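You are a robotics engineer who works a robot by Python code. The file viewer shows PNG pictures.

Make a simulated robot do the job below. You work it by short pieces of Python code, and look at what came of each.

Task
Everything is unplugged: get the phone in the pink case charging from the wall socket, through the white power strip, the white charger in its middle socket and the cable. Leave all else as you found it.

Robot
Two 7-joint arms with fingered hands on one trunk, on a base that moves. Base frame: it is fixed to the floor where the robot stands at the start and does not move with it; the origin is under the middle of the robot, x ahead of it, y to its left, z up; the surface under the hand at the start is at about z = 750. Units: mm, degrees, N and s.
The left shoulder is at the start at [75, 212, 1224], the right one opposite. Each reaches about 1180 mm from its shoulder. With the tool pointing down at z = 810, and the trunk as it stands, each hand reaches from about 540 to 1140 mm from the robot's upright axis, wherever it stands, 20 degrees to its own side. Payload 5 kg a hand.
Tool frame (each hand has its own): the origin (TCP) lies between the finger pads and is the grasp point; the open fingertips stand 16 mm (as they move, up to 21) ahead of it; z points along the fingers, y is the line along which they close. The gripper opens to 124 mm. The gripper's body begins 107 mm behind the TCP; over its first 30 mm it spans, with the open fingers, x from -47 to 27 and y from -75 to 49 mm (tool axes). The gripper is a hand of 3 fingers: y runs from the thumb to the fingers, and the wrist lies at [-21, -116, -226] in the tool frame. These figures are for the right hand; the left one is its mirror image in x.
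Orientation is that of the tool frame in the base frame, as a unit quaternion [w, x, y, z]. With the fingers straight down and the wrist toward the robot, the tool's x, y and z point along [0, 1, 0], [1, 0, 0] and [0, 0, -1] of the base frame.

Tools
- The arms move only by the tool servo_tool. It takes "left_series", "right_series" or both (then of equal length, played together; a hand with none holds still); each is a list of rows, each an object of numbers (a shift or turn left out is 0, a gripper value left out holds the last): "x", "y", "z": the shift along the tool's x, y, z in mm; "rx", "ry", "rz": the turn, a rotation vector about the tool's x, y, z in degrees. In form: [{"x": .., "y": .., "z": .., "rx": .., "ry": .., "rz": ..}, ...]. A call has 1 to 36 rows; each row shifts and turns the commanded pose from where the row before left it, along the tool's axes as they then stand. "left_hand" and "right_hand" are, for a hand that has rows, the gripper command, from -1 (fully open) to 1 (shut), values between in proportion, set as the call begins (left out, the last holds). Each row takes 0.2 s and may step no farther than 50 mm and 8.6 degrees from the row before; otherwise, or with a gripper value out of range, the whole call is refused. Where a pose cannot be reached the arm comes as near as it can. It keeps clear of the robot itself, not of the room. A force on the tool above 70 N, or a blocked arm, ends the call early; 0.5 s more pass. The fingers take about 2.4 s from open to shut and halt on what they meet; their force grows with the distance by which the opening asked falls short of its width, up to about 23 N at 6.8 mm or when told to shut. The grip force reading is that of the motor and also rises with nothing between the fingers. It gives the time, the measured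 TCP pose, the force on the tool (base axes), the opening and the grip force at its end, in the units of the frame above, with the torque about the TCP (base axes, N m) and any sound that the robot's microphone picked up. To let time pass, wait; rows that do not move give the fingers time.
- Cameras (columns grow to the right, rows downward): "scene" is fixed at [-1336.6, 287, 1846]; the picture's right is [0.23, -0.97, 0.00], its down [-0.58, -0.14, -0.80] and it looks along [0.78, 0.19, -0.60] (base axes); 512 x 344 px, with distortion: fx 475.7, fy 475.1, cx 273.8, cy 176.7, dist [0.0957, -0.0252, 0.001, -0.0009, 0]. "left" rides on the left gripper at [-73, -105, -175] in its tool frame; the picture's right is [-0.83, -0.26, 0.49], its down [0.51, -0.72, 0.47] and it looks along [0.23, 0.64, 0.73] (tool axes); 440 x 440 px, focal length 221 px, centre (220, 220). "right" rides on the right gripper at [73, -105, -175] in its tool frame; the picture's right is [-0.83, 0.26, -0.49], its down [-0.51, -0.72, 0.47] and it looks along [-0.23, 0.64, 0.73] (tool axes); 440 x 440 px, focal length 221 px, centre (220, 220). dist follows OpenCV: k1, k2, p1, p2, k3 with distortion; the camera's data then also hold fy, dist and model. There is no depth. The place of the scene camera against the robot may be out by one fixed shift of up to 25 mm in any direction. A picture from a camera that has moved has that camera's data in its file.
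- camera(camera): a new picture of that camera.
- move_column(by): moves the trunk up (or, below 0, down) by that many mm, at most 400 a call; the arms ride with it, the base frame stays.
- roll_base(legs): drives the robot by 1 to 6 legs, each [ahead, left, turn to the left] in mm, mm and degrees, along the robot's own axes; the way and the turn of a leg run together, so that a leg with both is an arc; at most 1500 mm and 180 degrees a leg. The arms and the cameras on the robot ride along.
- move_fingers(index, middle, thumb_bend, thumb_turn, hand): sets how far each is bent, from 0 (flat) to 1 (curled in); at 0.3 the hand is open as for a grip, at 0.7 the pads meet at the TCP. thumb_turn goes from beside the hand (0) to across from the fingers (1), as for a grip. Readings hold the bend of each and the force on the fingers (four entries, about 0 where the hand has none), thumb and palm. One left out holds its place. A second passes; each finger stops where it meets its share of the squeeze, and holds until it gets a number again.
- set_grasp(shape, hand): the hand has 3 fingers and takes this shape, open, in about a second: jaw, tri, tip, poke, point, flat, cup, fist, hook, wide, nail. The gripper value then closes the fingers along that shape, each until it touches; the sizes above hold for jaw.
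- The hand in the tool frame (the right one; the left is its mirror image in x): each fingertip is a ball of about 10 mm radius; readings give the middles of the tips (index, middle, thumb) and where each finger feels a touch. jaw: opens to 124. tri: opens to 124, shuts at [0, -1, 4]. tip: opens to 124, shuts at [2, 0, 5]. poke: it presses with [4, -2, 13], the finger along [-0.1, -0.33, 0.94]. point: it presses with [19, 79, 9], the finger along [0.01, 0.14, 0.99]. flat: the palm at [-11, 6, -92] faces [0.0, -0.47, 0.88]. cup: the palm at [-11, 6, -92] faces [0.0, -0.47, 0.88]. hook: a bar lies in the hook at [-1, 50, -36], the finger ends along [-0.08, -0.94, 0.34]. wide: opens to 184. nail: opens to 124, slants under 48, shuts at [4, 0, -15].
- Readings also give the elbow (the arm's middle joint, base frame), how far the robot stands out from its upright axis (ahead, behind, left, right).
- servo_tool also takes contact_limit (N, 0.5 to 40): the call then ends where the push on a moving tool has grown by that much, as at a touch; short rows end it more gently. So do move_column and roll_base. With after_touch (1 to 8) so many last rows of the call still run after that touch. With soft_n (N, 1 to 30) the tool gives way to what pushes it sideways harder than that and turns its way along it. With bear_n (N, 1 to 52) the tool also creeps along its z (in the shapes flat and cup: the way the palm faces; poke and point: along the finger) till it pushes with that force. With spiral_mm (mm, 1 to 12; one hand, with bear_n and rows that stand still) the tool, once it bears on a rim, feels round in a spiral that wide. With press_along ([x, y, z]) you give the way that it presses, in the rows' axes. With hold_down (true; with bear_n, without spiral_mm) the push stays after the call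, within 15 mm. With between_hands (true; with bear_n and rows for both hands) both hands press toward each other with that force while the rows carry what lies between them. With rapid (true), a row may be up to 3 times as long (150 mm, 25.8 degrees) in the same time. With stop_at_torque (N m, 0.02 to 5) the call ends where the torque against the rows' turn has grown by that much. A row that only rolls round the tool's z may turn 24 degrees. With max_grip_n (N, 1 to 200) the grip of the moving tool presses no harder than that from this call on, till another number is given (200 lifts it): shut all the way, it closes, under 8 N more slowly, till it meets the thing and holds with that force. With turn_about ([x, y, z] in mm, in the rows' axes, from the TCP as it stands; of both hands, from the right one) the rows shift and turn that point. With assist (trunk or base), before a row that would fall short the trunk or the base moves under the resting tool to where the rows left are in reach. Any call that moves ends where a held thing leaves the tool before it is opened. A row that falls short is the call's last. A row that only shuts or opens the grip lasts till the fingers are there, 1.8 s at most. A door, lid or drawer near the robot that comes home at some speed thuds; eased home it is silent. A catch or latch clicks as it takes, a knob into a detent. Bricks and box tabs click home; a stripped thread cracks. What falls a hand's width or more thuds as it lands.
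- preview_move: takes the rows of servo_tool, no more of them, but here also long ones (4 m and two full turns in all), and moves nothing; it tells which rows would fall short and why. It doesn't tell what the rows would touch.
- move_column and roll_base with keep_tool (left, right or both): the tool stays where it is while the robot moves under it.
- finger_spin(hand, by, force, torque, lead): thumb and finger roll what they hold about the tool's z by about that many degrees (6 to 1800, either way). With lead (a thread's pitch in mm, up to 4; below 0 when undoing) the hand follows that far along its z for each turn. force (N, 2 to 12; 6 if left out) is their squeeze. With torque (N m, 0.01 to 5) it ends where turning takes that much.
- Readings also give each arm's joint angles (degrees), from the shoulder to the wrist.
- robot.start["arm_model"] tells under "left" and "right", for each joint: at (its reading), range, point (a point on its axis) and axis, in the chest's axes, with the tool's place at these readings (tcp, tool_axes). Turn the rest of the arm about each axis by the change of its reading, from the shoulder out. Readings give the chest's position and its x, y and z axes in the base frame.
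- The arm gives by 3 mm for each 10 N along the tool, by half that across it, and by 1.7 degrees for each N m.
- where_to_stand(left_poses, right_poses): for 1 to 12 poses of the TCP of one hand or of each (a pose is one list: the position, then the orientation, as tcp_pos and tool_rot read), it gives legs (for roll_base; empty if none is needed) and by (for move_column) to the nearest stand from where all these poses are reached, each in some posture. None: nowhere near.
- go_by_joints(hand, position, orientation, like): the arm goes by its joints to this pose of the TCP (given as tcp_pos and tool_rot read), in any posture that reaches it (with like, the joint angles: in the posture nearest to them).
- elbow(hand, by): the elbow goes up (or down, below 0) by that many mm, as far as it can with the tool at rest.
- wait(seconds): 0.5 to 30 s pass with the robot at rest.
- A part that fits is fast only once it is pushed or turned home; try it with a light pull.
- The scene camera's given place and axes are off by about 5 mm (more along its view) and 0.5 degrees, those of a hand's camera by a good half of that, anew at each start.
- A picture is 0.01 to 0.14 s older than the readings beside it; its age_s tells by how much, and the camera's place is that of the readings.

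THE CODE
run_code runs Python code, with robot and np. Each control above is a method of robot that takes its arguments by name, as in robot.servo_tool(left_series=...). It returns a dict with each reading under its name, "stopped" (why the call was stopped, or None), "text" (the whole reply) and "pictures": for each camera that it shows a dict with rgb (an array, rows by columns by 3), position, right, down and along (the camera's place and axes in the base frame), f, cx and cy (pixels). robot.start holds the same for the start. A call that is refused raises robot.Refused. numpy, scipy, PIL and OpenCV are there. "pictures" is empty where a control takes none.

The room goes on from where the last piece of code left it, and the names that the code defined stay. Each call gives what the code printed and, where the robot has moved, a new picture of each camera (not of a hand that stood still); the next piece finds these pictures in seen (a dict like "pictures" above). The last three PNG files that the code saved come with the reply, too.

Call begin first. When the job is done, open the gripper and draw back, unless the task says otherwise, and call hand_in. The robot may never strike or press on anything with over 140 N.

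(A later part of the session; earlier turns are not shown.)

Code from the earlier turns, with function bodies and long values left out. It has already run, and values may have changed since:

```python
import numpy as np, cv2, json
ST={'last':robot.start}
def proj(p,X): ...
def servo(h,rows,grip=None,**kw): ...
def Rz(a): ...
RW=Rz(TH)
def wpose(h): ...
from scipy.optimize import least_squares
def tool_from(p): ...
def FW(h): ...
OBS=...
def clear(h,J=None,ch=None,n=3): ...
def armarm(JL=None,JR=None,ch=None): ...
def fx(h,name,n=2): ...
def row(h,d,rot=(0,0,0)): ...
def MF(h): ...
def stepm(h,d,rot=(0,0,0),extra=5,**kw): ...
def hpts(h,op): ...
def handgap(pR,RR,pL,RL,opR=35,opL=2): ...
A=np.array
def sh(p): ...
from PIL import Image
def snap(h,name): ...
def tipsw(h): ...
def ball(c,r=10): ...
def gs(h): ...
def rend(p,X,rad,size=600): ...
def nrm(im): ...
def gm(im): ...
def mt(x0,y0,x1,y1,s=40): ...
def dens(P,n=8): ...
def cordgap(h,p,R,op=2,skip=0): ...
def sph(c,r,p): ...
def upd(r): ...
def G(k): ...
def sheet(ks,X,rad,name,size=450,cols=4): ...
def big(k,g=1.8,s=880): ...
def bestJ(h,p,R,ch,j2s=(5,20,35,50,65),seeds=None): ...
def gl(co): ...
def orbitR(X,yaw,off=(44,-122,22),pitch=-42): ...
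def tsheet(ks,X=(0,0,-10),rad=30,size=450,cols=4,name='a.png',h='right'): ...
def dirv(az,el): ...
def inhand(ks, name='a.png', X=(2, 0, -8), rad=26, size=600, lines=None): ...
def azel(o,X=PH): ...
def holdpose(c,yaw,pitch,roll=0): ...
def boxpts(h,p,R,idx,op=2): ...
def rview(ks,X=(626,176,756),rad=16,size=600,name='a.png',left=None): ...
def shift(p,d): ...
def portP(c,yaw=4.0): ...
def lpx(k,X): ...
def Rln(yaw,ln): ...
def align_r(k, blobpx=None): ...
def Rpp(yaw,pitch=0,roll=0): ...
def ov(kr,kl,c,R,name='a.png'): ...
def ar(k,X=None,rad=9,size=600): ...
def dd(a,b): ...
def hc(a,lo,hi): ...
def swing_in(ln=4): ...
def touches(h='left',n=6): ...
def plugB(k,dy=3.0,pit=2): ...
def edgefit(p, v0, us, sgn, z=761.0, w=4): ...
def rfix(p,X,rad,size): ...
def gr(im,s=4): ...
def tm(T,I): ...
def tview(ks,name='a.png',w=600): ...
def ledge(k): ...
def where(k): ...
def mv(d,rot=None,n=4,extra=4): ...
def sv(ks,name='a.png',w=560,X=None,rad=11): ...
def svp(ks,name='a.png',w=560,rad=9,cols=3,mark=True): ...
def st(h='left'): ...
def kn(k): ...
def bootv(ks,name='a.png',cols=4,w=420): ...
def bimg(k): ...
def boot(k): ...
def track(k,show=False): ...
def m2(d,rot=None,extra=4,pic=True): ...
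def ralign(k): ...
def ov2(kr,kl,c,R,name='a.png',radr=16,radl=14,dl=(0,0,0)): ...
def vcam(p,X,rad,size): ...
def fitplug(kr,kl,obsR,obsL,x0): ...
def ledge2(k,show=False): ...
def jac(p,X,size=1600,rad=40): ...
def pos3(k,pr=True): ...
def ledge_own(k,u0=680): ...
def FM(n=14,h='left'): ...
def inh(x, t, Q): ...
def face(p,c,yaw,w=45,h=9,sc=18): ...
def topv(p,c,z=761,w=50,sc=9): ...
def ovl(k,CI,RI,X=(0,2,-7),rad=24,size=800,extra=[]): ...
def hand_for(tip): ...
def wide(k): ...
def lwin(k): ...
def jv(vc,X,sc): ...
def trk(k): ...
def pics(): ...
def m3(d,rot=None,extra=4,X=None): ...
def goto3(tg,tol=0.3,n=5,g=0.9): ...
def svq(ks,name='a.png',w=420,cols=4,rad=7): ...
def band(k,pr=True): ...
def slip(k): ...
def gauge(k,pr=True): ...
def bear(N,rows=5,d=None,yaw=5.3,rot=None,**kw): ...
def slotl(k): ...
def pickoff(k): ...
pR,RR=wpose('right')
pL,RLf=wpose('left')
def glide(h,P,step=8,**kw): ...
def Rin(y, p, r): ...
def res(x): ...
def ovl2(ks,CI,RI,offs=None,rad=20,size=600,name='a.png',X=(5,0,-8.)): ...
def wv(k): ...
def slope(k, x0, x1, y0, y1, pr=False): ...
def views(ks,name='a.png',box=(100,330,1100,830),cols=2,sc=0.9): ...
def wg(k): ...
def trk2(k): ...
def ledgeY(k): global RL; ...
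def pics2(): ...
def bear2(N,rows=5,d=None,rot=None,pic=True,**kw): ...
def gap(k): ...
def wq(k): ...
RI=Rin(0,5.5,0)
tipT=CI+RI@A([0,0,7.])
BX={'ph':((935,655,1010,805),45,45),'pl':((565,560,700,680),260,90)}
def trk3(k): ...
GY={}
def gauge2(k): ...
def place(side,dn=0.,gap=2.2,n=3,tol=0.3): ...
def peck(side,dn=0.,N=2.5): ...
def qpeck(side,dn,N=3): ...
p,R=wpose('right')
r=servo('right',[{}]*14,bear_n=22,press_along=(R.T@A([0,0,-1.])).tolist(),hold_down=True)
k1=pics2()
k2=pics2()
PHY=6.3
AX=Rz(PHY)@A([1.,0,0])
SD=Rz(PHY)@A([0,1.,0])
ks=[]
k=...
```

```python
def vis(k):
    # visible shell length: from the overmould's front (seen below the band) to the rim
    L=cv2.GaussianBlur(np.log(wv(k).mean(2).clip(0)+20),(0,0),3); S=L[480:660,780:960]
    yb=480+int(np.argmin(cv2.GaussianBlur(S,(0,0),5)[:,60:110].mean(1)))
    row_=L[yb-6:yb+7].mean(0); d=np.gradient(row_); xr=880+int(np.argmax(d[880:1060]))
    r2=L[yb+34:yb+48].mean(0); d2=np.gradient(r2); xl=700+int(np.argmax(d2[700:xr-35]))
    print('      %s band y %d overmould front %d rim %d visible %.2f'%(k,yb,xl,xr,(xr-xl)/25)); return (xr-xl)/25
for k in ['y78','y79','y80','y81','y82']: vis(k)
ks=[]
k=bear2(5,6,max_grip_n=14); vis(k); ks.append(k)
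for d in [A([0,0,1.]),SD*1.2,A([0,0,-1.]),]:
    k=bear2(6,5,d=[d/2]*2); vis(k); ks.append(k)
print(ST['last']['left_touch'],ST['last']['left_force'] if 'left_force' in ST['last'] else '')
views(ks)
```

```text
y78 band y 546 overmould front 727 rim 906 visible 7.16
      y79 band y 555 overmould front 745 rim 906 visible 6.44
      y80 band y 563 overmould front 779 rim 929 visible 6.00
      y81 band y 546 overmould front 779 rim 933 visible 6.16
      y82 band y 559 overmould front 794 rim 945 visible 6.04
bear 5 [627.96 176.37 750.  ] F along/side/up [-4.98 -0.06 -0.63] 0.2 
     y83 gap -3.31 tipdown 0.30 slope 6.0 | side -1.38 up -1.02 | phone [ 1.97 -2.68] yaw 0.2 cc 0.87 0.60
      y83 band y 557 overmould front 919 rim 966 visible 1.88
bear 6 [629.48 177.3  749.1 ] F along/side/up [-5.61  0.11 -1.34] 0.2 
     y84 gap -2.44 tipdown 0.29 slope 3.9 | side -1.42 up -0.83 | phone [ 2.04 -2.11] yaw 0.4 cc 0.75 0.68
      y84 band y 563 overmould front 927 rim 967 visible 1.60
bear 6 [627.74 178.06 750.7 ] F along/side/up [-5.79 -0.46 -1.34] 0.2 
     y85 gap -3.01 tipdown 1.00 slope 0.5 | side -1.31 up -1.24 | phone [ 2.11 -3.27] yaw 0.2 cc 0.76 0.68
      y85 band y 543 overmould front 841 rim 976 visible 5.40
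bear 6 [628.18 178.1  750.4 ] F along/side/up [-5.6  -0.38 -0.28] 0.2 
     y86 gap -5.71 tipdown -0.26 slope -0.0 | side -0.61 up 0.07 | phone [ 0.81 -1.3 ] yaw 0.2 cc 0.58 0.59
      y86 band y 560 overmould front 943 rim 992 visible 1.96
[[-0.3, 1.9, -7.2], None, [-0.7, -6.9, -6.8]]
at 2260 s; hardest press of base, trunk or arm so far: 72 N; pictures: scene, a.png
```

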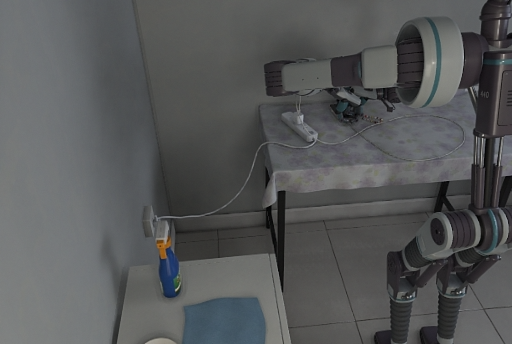

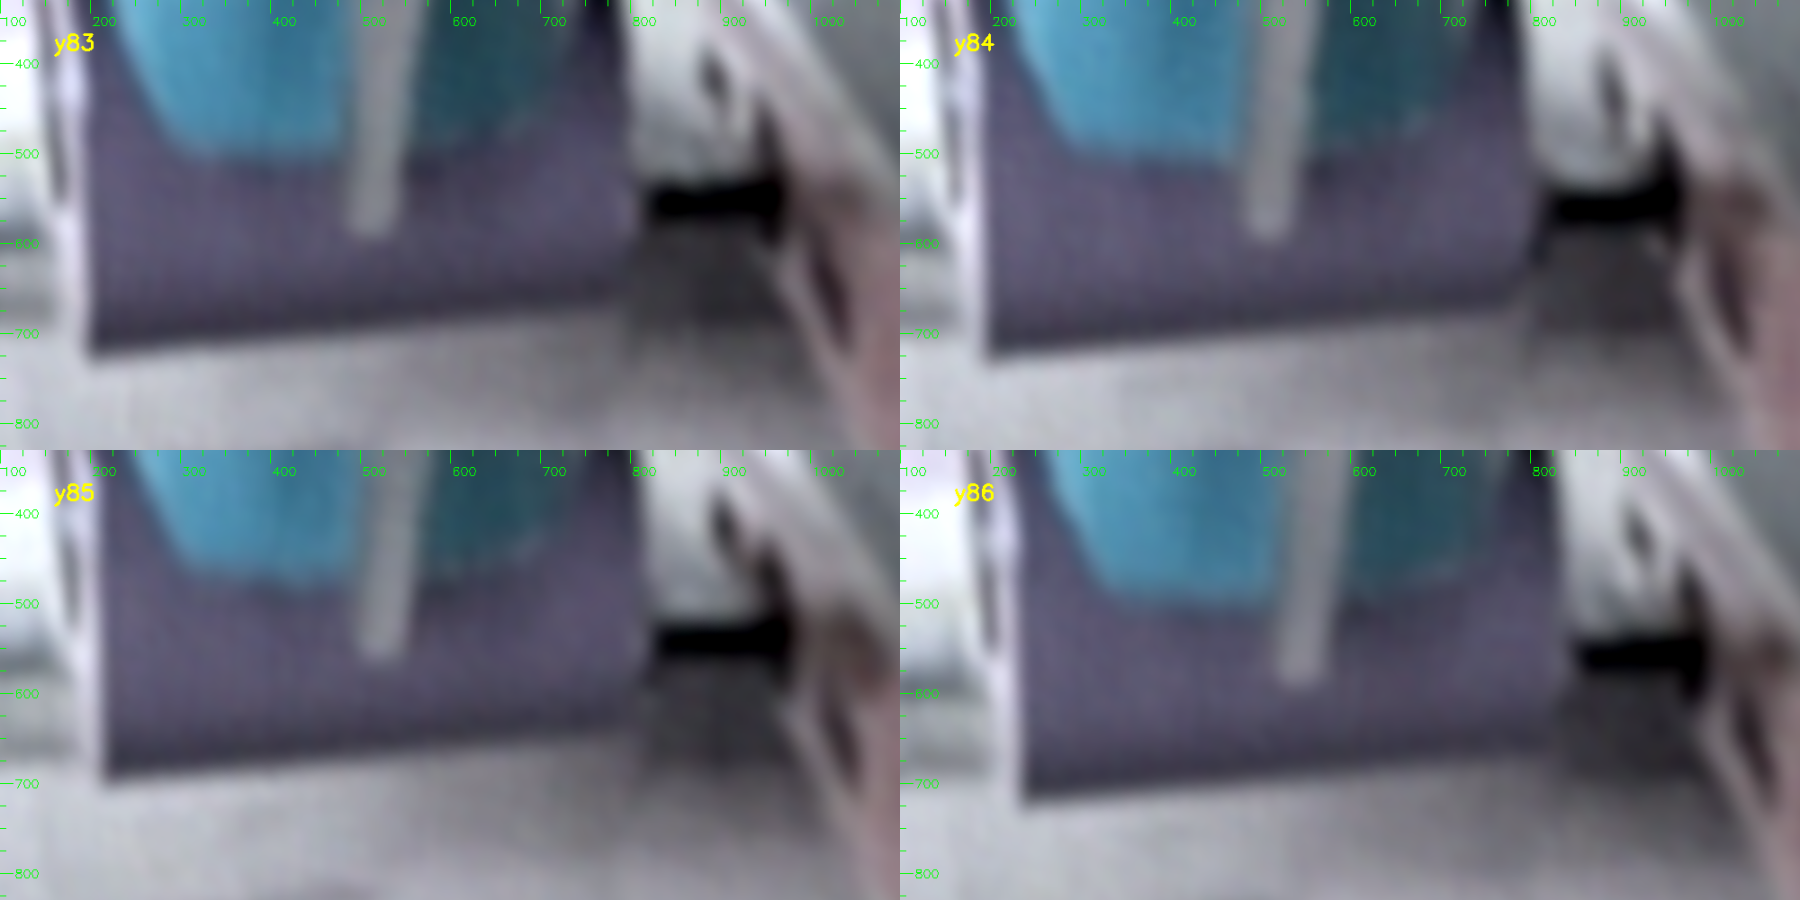

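```python
BX['ph']=((935,655,1010,805),150,110)
print(wpose('right')[0],ST['last']['right_fingertips'],ST['last']['right_touch'],handgap(*wpose('right'),*wpose('left')))
ks=[]
k=bear2(5,5,max_grip_n=20); ks.append(k); print(ST['last']['left_touch'],ST['last']['left_fingertips'])
k=bear2(9,5); ks.append(k); print(ST['last']['left_touch'],ST['last']['left_fingertips'],FW('left'))
views(['y86']+ks,box=(300,330,1200,830))
```

```text
[767.61 187.81 767.9 ] [[3.1, 7.9, 6.3], [-15.0, 5.0, 0.5], [8.7, -3.8, -49.6]] [[4.0, 2.8, 10.5], [-10.2, 0.9, 10.7], None] (np.float64(10.760496768628535), 4)
bear 5 [629.76 178.05 748.2 ] F along/side/up [-3.9   0.21  0.  ] 0.2 
     y87 gap -1.98 tipdown 0.38 slope 1.7 | side -0.86 up -0.83 | phone [ 3.1  -2.36] yaw 0.2 cc 0.86 0.74
[[-1.5, 2.3, -5.7], None, [-1.1, -7.4, -6.3]] [[-6.5, 9.0, -14.3], [12.6, -3.0, -71.0], [-2.1, -13.3, -15.8]]
bear 9 [631.17 179.55 749.5 ] F along/side/up [-7.15 -0.26  0.19] 0.2 
     y88 gap -2.37 tipdown 0.35 slope 0.4 | side -0.78 up -0.69 | phone [ 3.59 -2.39] yaw 0.2 cc 0.78 0.65
[[-1.6, 2.9, -6.0], None, [-1.4, -6.7, -6.0]] [[-6.5, 9.0, -14.3], [12.6, -3.0, -71.0], [-2.1, -13.3, -15.8]] [-7.82 -0.93  0.2 ]
at 2263 s; hardest press of base, trunk or arm so far: 72 N; pictures: scene, a.png
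```

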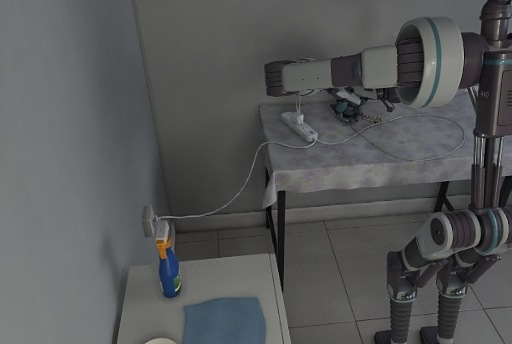

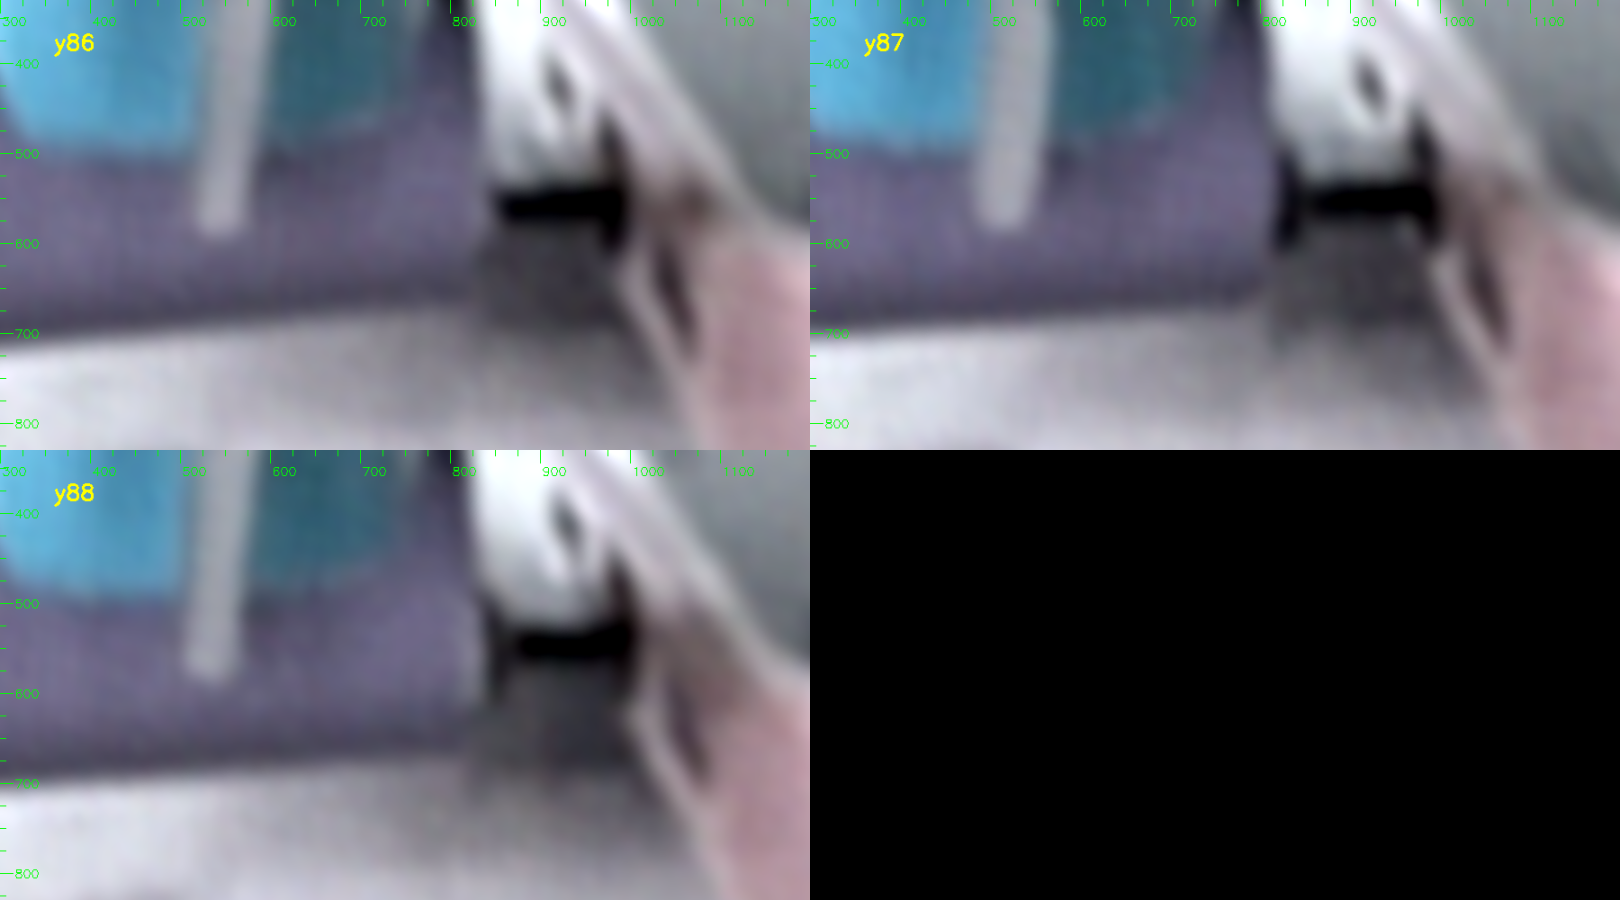

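```python
ks=[]
k=bear2(12,6); ks.append(k); print(ST['last']['left_touch'],ST['last']['left_fingertips'],FW('left'),FW('right'))
views(['y88']+ks,box=(400,330,1200,830))
print(handgap(*wpose('right'),*wpose('left')))
```

```text
bear 12 [632.6  177.95 748.6 ] F along/side/up [-9.54 -0.24  0.21] 0.2 
     y89 gap 5.40 tipdown 4.51 slope 6.6 | side -2.84 up -4.71 | phone [ 5.28 -2.46] yaw 0.4 cc 0.78 0.54
[[-1.9, 0.9, -5.6], None, [-3.0, -6.8, -7.4]] [[-6.5, 9.0, -14.3], [12.6, -3.0, -71.0], [-2.1, -13.3, -15.8]] [-9.35 -1.32 -0.3 ] [ 4.37 -0.02 22.7 ]
(np.float64(5.9680783363380385), 4)
at 2266 s; hardest press of base, trunk or arm so far: 72 N; pictures: scene, a.png
```

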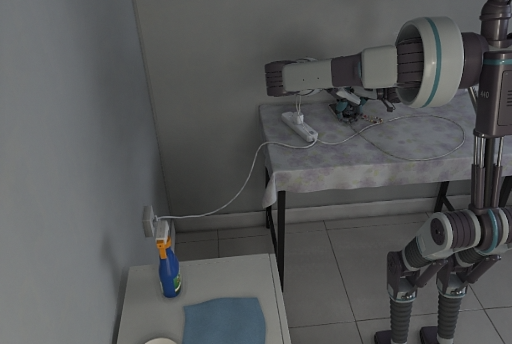

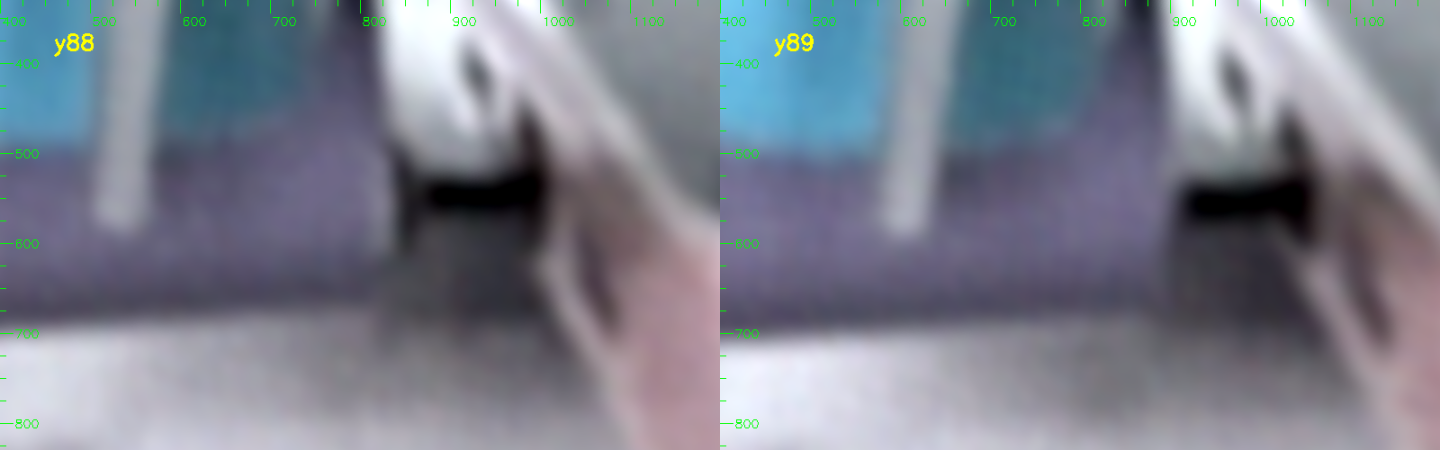

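```python
for i in range(5):
    F=stepm('left',-0.7*AX,extra=3)
    if F@AX>-1.0: break
k=pics2(); print(FW('right'),ledge_own(k+'l',700))
views(['y89',k],box=(400,330,1200,830))
print(OBS)
```

```text
[633.86 179.62 748.3 ] F [-4.61 -0.77  0.55] M [-0.0, -0.04, 0.03] 0.2  
[634.03 179.77 748.3 ] F [-4.69 -0.86  0.67] M [-0.05, -0.01, -0.04] 0.2  
[633.64 179.59 748.6 ] F [-0.96  0.88 -1.53] M [-0.03, 0.0, 0.03] 0.2  
     y90 gap 3.88 tipdown 3.34 slope 4.8 | side -2.38 up -3.51 | phone [ 3.8  -1.27] yaw 0.3 cc 0.61 0.55
[ 1.3 -0.8 22.7] (np.float64(238.6), np.float64(-11.11), np.float64(0.57))
{'table': ([300, -555, 660], [840, 562, 752]), 'flap': ([245, 535, 600], [320, 620, 745]), 'leg': ([315, 515, 0], [365, 560, 700]), 'cab': ([-1100, 595, 0], [-165, 1050, 812]), 'bottle': ([-315, 865, 800], [-205, 950, 1075]), 'lwall': ([-2000, 1045, 0], [900, 1200, 2500]), 'bwall': ([842, -2000, 0], [1000, 1200, 2500]), 'floor': ([-3000, -3000, -100], [3000, 3000, 0]), 'strip': ([455, 375, 750], [690, 465, 783]), 'charger': ([558, 398, 750], [610, 442, 850]), 'mains': ([190, 540, 590], [480, 1030, 770]), 'arc': ([425, 370, 750], [600, 480, 938]), 'phone': ([630, 138, 750], [790, 228, 762])}
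at 2270 s; hardest press of base, trunk or arm so far: 72 N; pictures: scene, a.png
```

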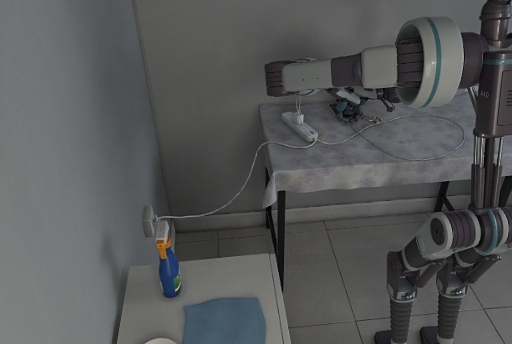

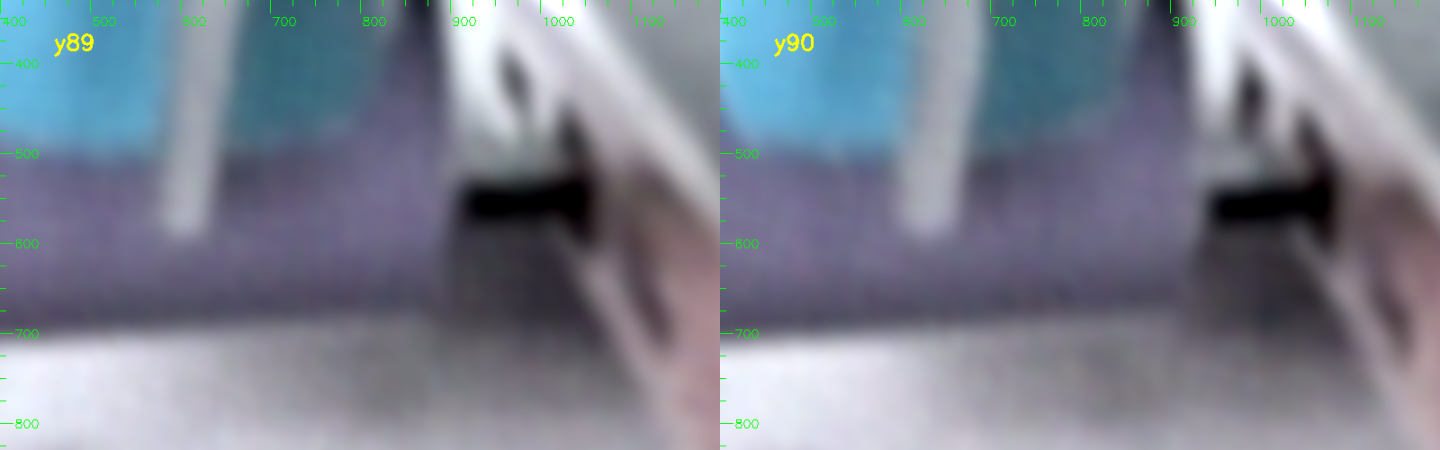

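```python
stepm('left',(0,0,-0.6),extra=3)
for i in range(4):
    r=servo('right',[row('right',(0,0,2.5))]*2+[{}]*2); print(wpose('right')[0],FW('right'),FW('left'),r['stopped'],r['right_touch'])
    if wpose('right')[0][2]>779: break
pR,RR=wpose('right'); pL,RLf=wpose('left')
for d in [(0,0,0),(0,-20,5),(10,-40,5),(20,-50,0),(25,-55,-5)]:
    P=pR+A(d); print(d,handgap(P,RR,pL,RLf),handgap(P,RR,pL+A([48,12,0]),Rz(-6)@RLf), (P+hpts('right',35)@RR.T).max(0).round(), (P+hpts('right',35)@RR.T).min(0).round())
fx('right','z0',2); fx('left','z0l',2)
Image.fromarray(np.hstack([big('z0',1.5),big('z0l',2.2)])).save('a.png')
```

```text
[633.58 179.72 747.8 ] F [-0.76 -0.3   0.96] M [0.03, -0.05, 0.04] 0.2  
[767.08 188.97 767.7 ] [ 4.66  0.19 12.2 ] [-3.03 -1.54  0.8 ] None [[4.7, 2.0, 10.0], [-9.4, -0.3, 11.0], None]
[766.42 190.07 769.2 ] [3.55 0.07 6.5 ] [-5.92 -1.85  2.4 ] None [[5.3, 0.8, 10.2], None, None]
[765.72 189.9  771.9 ] [0.4  0.49 2.  ] [-2.51  0.72  2.1 ] None [[5.8, -4.5, 10.0], None, None]
Traceback (most recent call last):
  File "code432", line 3, in <module>
    r=servo('right',[row('right',(0,0,2.5))]*2+[{}]*2); print(wpose('right')[0],FW('right'),FW('left'),r['stopped'],r['right_touch'])
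                                                                                                                    ~^^^^^^^^^^^^^^^
KeyError: 'right_touch'
at 2276 s; hardest press of base, trunk or arm so far: 72 N; pictures: scene, right
```

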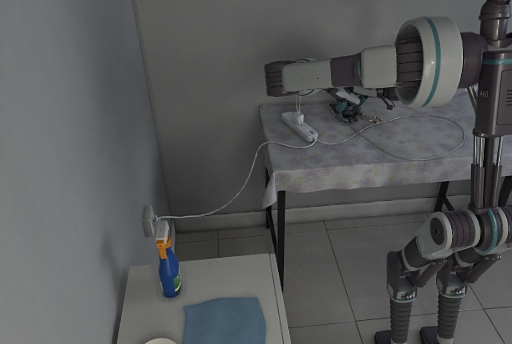

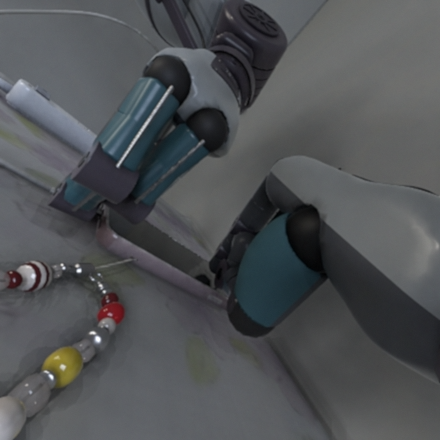

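```python
print(wpose('right')[0],FW('right'),FW('left'),wpose('left')[0])
r=servo('right',[row('right',(0,0,3))]*2+[{}]*2); print(wpose('right')[0],FW('right'),FW('left'))
pR,RR=wpose('right'); pL,RLf=wpose('left')
for d in [(0,0,0),(0,-20,5),(10,-40,5),(20,-50,0),(25,-55,-5),(25,-40,-5)]:
    P=pR+A(d); print(d,handgap(P,RR,pL,RLf),handgap(P,RR,pL+A([48,12,0]),Rz(-6)@RLf), (P+hpts('right',35)@RR.T).max(0).round(), (P+hpts('right',35)@RR.T).min(0).round())
fx('right','z0',2); fx('left','z0l',2)
Image.fromarray(np.hstack([nrm(rend(G('z0'),(665,175,756),45,880)[0]),big('z0l',2.2)])).save('a.png')
print(clear('right'),clear('left'),armarm())
```

```text
[766.   191.51 777.3 ] [-0.37  0.14 -0.4 ] [-0.62 -0.52  2.1 ] [634.64 181.14 748.1 ]
[766.39 189.12 781.  ] [0.67 0.07 0.  ] [-1.11 -0.12  2.9 ]
(0, 0, 0) (np.float64(1.5635992003338415), 4) (np.float64(0.0), 4) [786. 229. 934.] [619. -99. 741.]
(0, -20, 5) (np.float64(9.57589700517082), 4) (np.float64(0.0), 4) [786. 209. 939.] [ 619. -119.  746.]
(10, -40, 5) (np.float64(27.91548592350883), 4) (np.float64(0.0), 4) [796. 189. 939.] [ 629. -139.  746.]
(20, -50, 0) (np.float64(41.698475167325434), 4) (np.float64(5.130465131738794), 4) [806. 179. 934.] [ 639. -149.  741.]
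(25, -55, -5) (np.float64(48.59597639168761), 4) (np.float64(11.928643125253426), 4) [811. 174. 929.] [ 644. -154.  736.]
(25, -40, -5) (np.float64(41.62303504066544), 4) (np.float64(6.118735649033202), 4) [811. 189. 929.] [ 644. -139.  736.]
[(37, 'table', 'cam'), (46, 'bwall', 'hand'), (50, 'phone', 'hand')] [(5, 'arc', 'fore'), (53, 'phone', 'hand'), (63, 'table', 'hand')] (36, 'hand', 'hand')
at 2277 s; hardest press of base, trunk or arm so far: 72 N; pictures: scene, right, a.png
```

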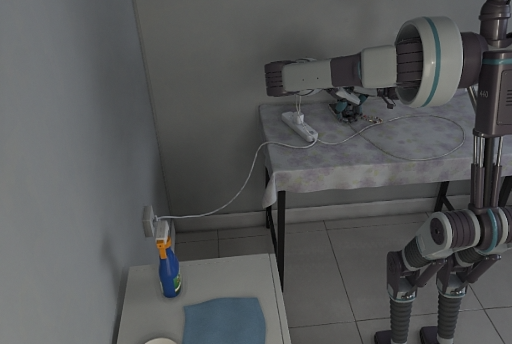

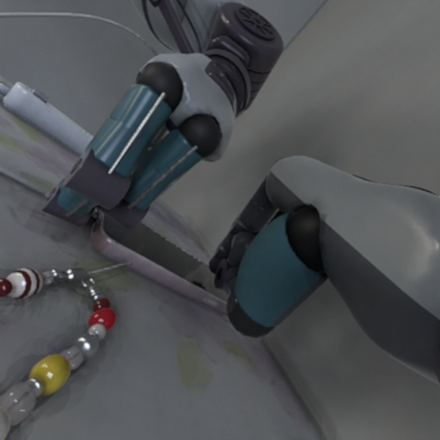

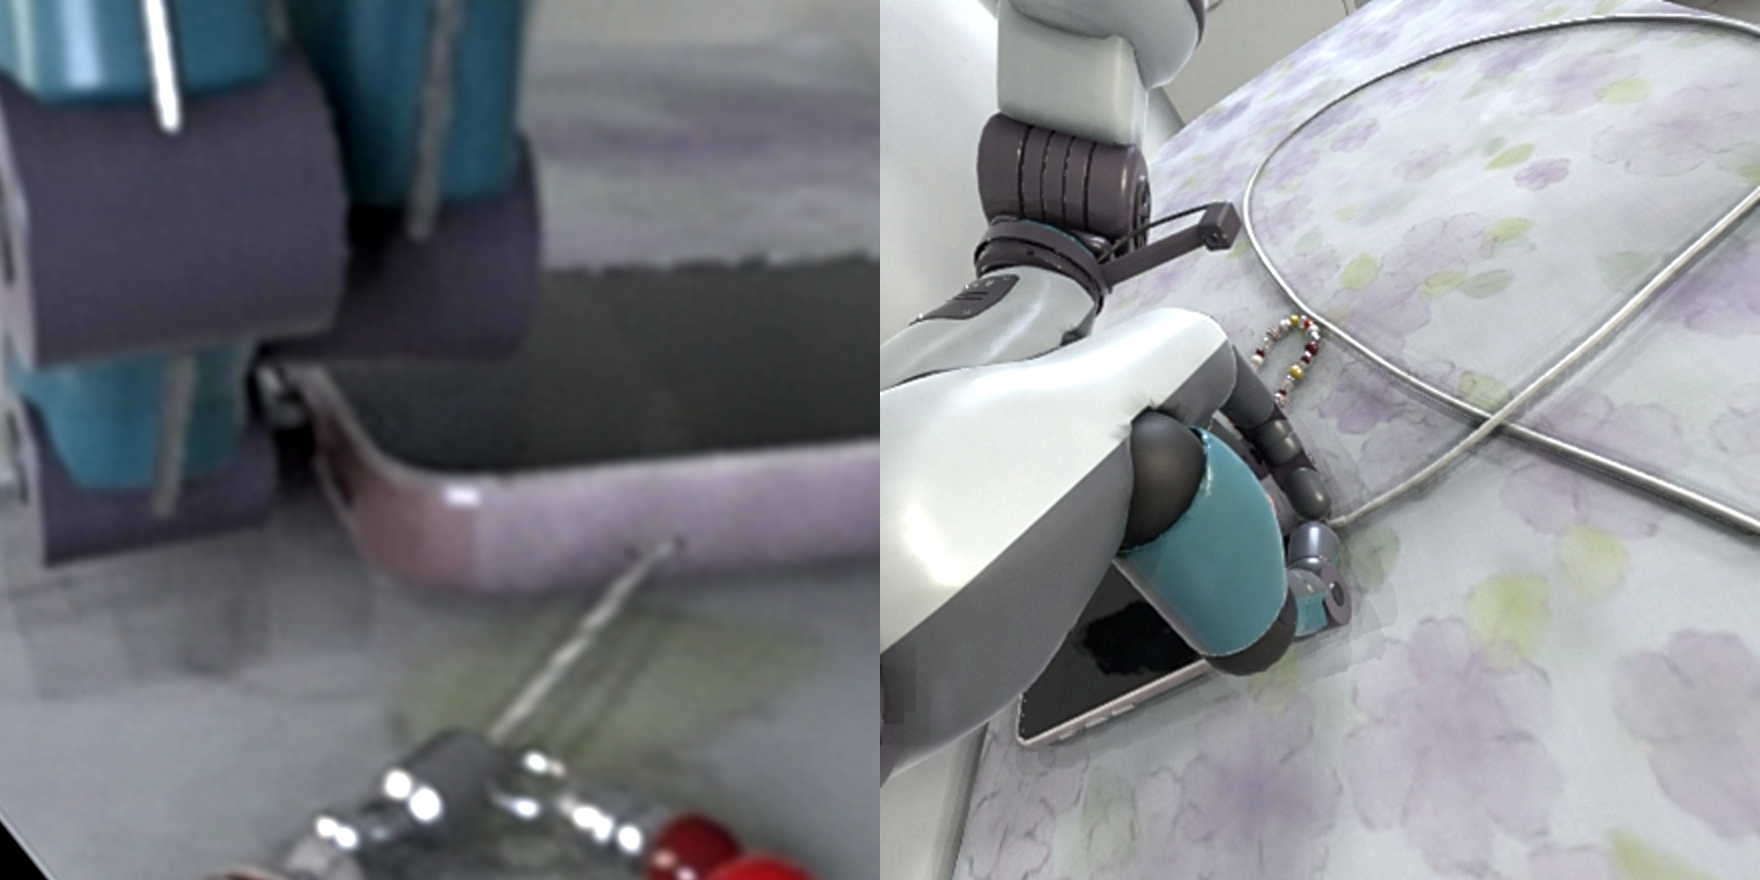

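```python
stepm('left',(0,0,0.6),extra=3)
pR,RR=wpose('right')
glide('right',pR+A([8,-25,2]),step=8); glide('right',pR+A([32,-60,0]),step=8)
print(clear('right'),FW('left'),wpose('left')[0])
fx('right','z1',3); fx('left','z1l',3)
Image.fromarray(np.hstack([nrm(rend(G('z1'),(740,185,756),120,880)[0]),cv2.resize(topv(G('z1l'),(780,230),755,80,5),(880,880))])).save('a.png')
print(ledge_own('z1l',700))
```

```text
[634.52 181.08 748.2 ] F [-0.94 -0.34  2.29] M [-0.0, -0.01, -0.02] 0.2  
right [773.51 165.24 784.4 ] [ 0.18  0.09 -0.12] 39.4 
right [799.64 128.21 781.7 ] [-0.03 -0.08  0.09] 39.4 
[(13, 'bwall', 'hand'), (39, 'table', 'cam'), (89, 'phone', 'hand')] [-1.3 -0.9  2.4] [634.39 181.02 748.1 ]
(np.float64(212.49), np.float64(4.16), np.float64(4.01))
at 2283 s; hardest press of base, trunk or arm so far: 72 N; pictures: scene, right, a.png
```

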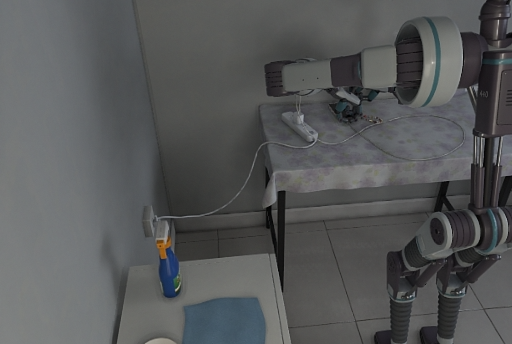

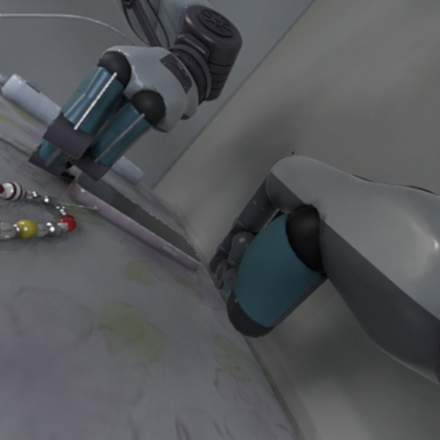

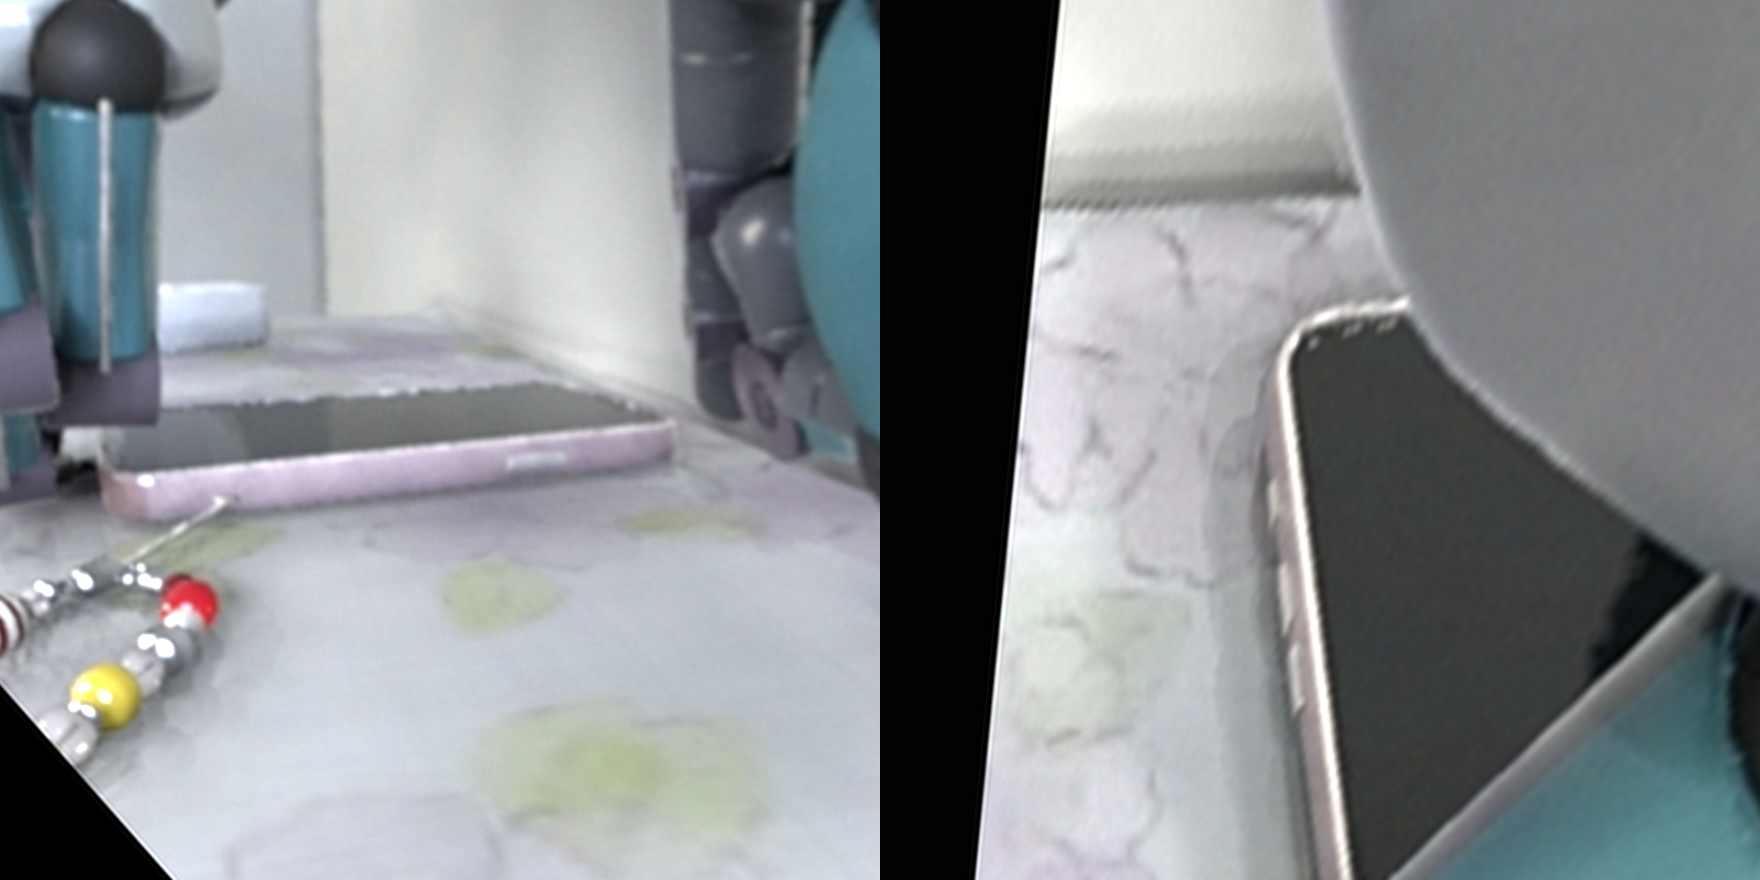

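```python
def ledge3(k,yaw0,w=9):
    q=G(k); t,Q=tool_from(q); tp=t+Q@tipT; g=cv2.GaussianBlur(q['rgb'].astype(np.float32).mean(2),(0,0),0.4)
    ss=np.arange(58,132,2.); vs=np.linspace(-w,w,20*w+1); out=[]; ax=Rz(yaw0)@A([1.,0,0]); sd=Rz(yaw0)@A([0,1.,0])
    for s_ in ss:
        P=A([tp[0],tp[1],761.])+s_*ax+(35+vs)[:,None]*sd; m=proj(q,P@RW.T).astype(np.float32)
        s=cv2.remap(g,m[None,:,0],m[None,:,1],cv2.INTER_CUBIC)[0]
        d=np.gradient(cv2.GaussianBlur(s[None],(0,0),2)[0]); i=d.argmax(); w_=np.clip(d-0.5*d[i],0,None); w_[:max(0,i-15)]=0; w_[i+15:]=0
        out.append((s_,(w_*vs).sum()/w_.sum(),d[i]))
    out=A(out); out=out[out[:,2]>0.6*np.median(out[:,2])]
    s=least_squares(lambda x:(x[0]+x[1]*out[:,0]-out[:,1])/0.2,[np.median(out[:,1]),0],loss='cauchy')
    return round(35+s.x[0],2),round(yaw0+np.degrees(np.arctan(s.x[1])),2),round(np.median(abs(s.fun))*0.2,2)
CI=A([7.,-2.2,-7.3]); tipT=CI+RI@A([0,0,7.])
def hyaw(): R=wpose('left')[1]; return round(np.degrees(np.arctan2(R[1,0],R[0,0])),1)
print(ledge3('z1l',6.3),hyaw())
NZ=[1]
def picz(y0):
    NZ[0]+=1; k='z%d'%NZ[0]; fx('right',k,3); fx('left',k+'l',2); e=ledge3(k+'l',y0); print('     ',k,'edge off, phone yaw',e,'hand yaw',hyaw()); return k,e
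def slide(d,dyaw,n=5,**kw):
    r=servo('left',[row('left',A(d,float)/n,(0,0,dyaw/n))]*n+[{}]*3,turn_about=tipT.tolist(),**kw); print(wpose('left')[0],MF('left') if 'left_mean force' in r else FW('left'),r['stopped'] or '')
ks=['z1']
slide((8,3.2,0.5),-1.5,contact_limit=5); k,e=picz(5); ks.append(k)
slide((8,3.0,0),-1.5,contact_limit=5); k,e=picz(3.5); ks.append(k)
def zv(ks,name='a.png',rad=16,size=600):
    ims=[]
    for k in ks:
        t,Q=tool_from(G(k+'l')); im=nrm(rend(G(k),t+Q@tipT,rad,size)[0]).copy(); cv2.putText(im,k,(5,18),0,0.6,(255,255,0),2); ims.append(im)
    while len(ims)%3: ims.append(ims[0]*0)
    Image.fromarray(np.vstack([np.hstack(ims[i:i+3]) for i in range(0,len(ims),3)])).save(name)
zv(ks)
```

```text
(np.float64(35.63), np.float64(7.14), np.float64(0.04)) 7.0
[641.91 182.6  748.2 ] [-0.5  -0.19 -0.13] 
      z2 edge off, phone yaw (np.float64(35.75), np.float64(6.09), np.float64(0.04)) hand yaw 5.9
[649.09 186.12 749.5 ] [-0.07 -0.43 -1.16] 
      z3 edge off, phone yaw (np.float64(36.15), np.float64(5.08), np.float64(0.03)) hand yaw 4.6
at 2288 s; hardest press of base, trunk or arm so far: 72 N; pictures: scene, left, a.png
```

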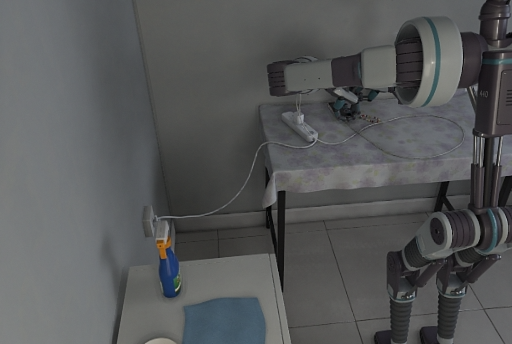

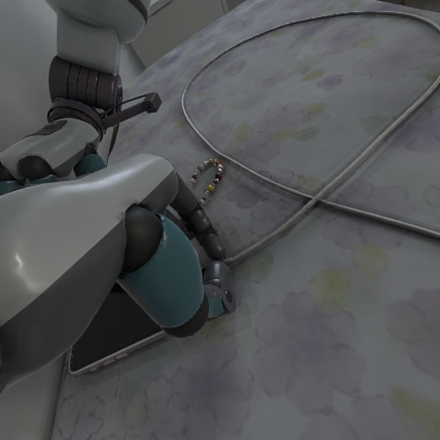

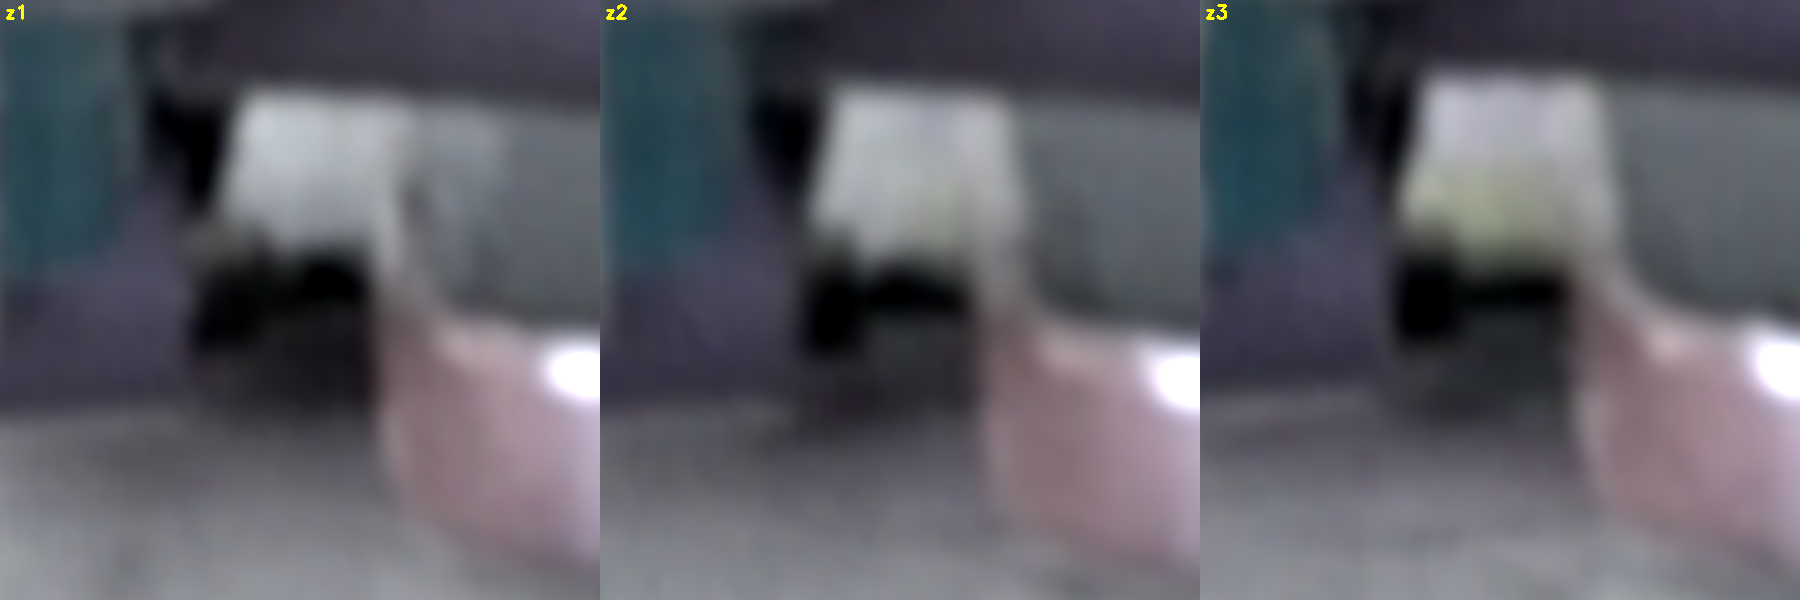

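```python
ks=[]; y=5.0
for i in range(4):
    dy=-min(1.8,y); 
    if y<0.4: break
    slide((3.5,-dy*2.4,-0.4 if FW('left')[2]<-0.6 else 0),max(-2.2,(y+dy)-hyaw()),n=4,contact_limit=5); k,e=picz(y+dy); ks.append(k); y=e[1]
    if not 34<e[0]<37.8: break
zv(ks)
Image.fromarray(np.hstack([nrm(rend(G(k),(760,195,756),120,880)[0]),cv2.resize(topv(G(k+'l'),(790,230),755,80,5),(880,880))])).save('b.png')
```

```text
[653.92 190.51 749.5 ] [ 0.06 -0.53 -1.09] 
      z4 edge off, phone yaw (np.float64(35.89), np.float64(3.63), np.float64(0.03)) hand yaw 2.7
[656.21 195.53 748.4 ] [-0.98  0.17 -0.59] 
      z5 edge off, phone yaw (np.float64(36.51), np.float64(1.36), np.float64(0.03)) hand yaw 1.9
[659.79 199.42 748.1 ] [-0.35 -0.15 -1.12] 
      z6 edge off, phone yaw (np.float64(36.14), np.float64(0.19), np.float64(0.05)) hand yaw 0.0
at 2293 s; hardest press of base, trunk or arm so far: 72 N; pictures: scene, left, a.png, b.png
```

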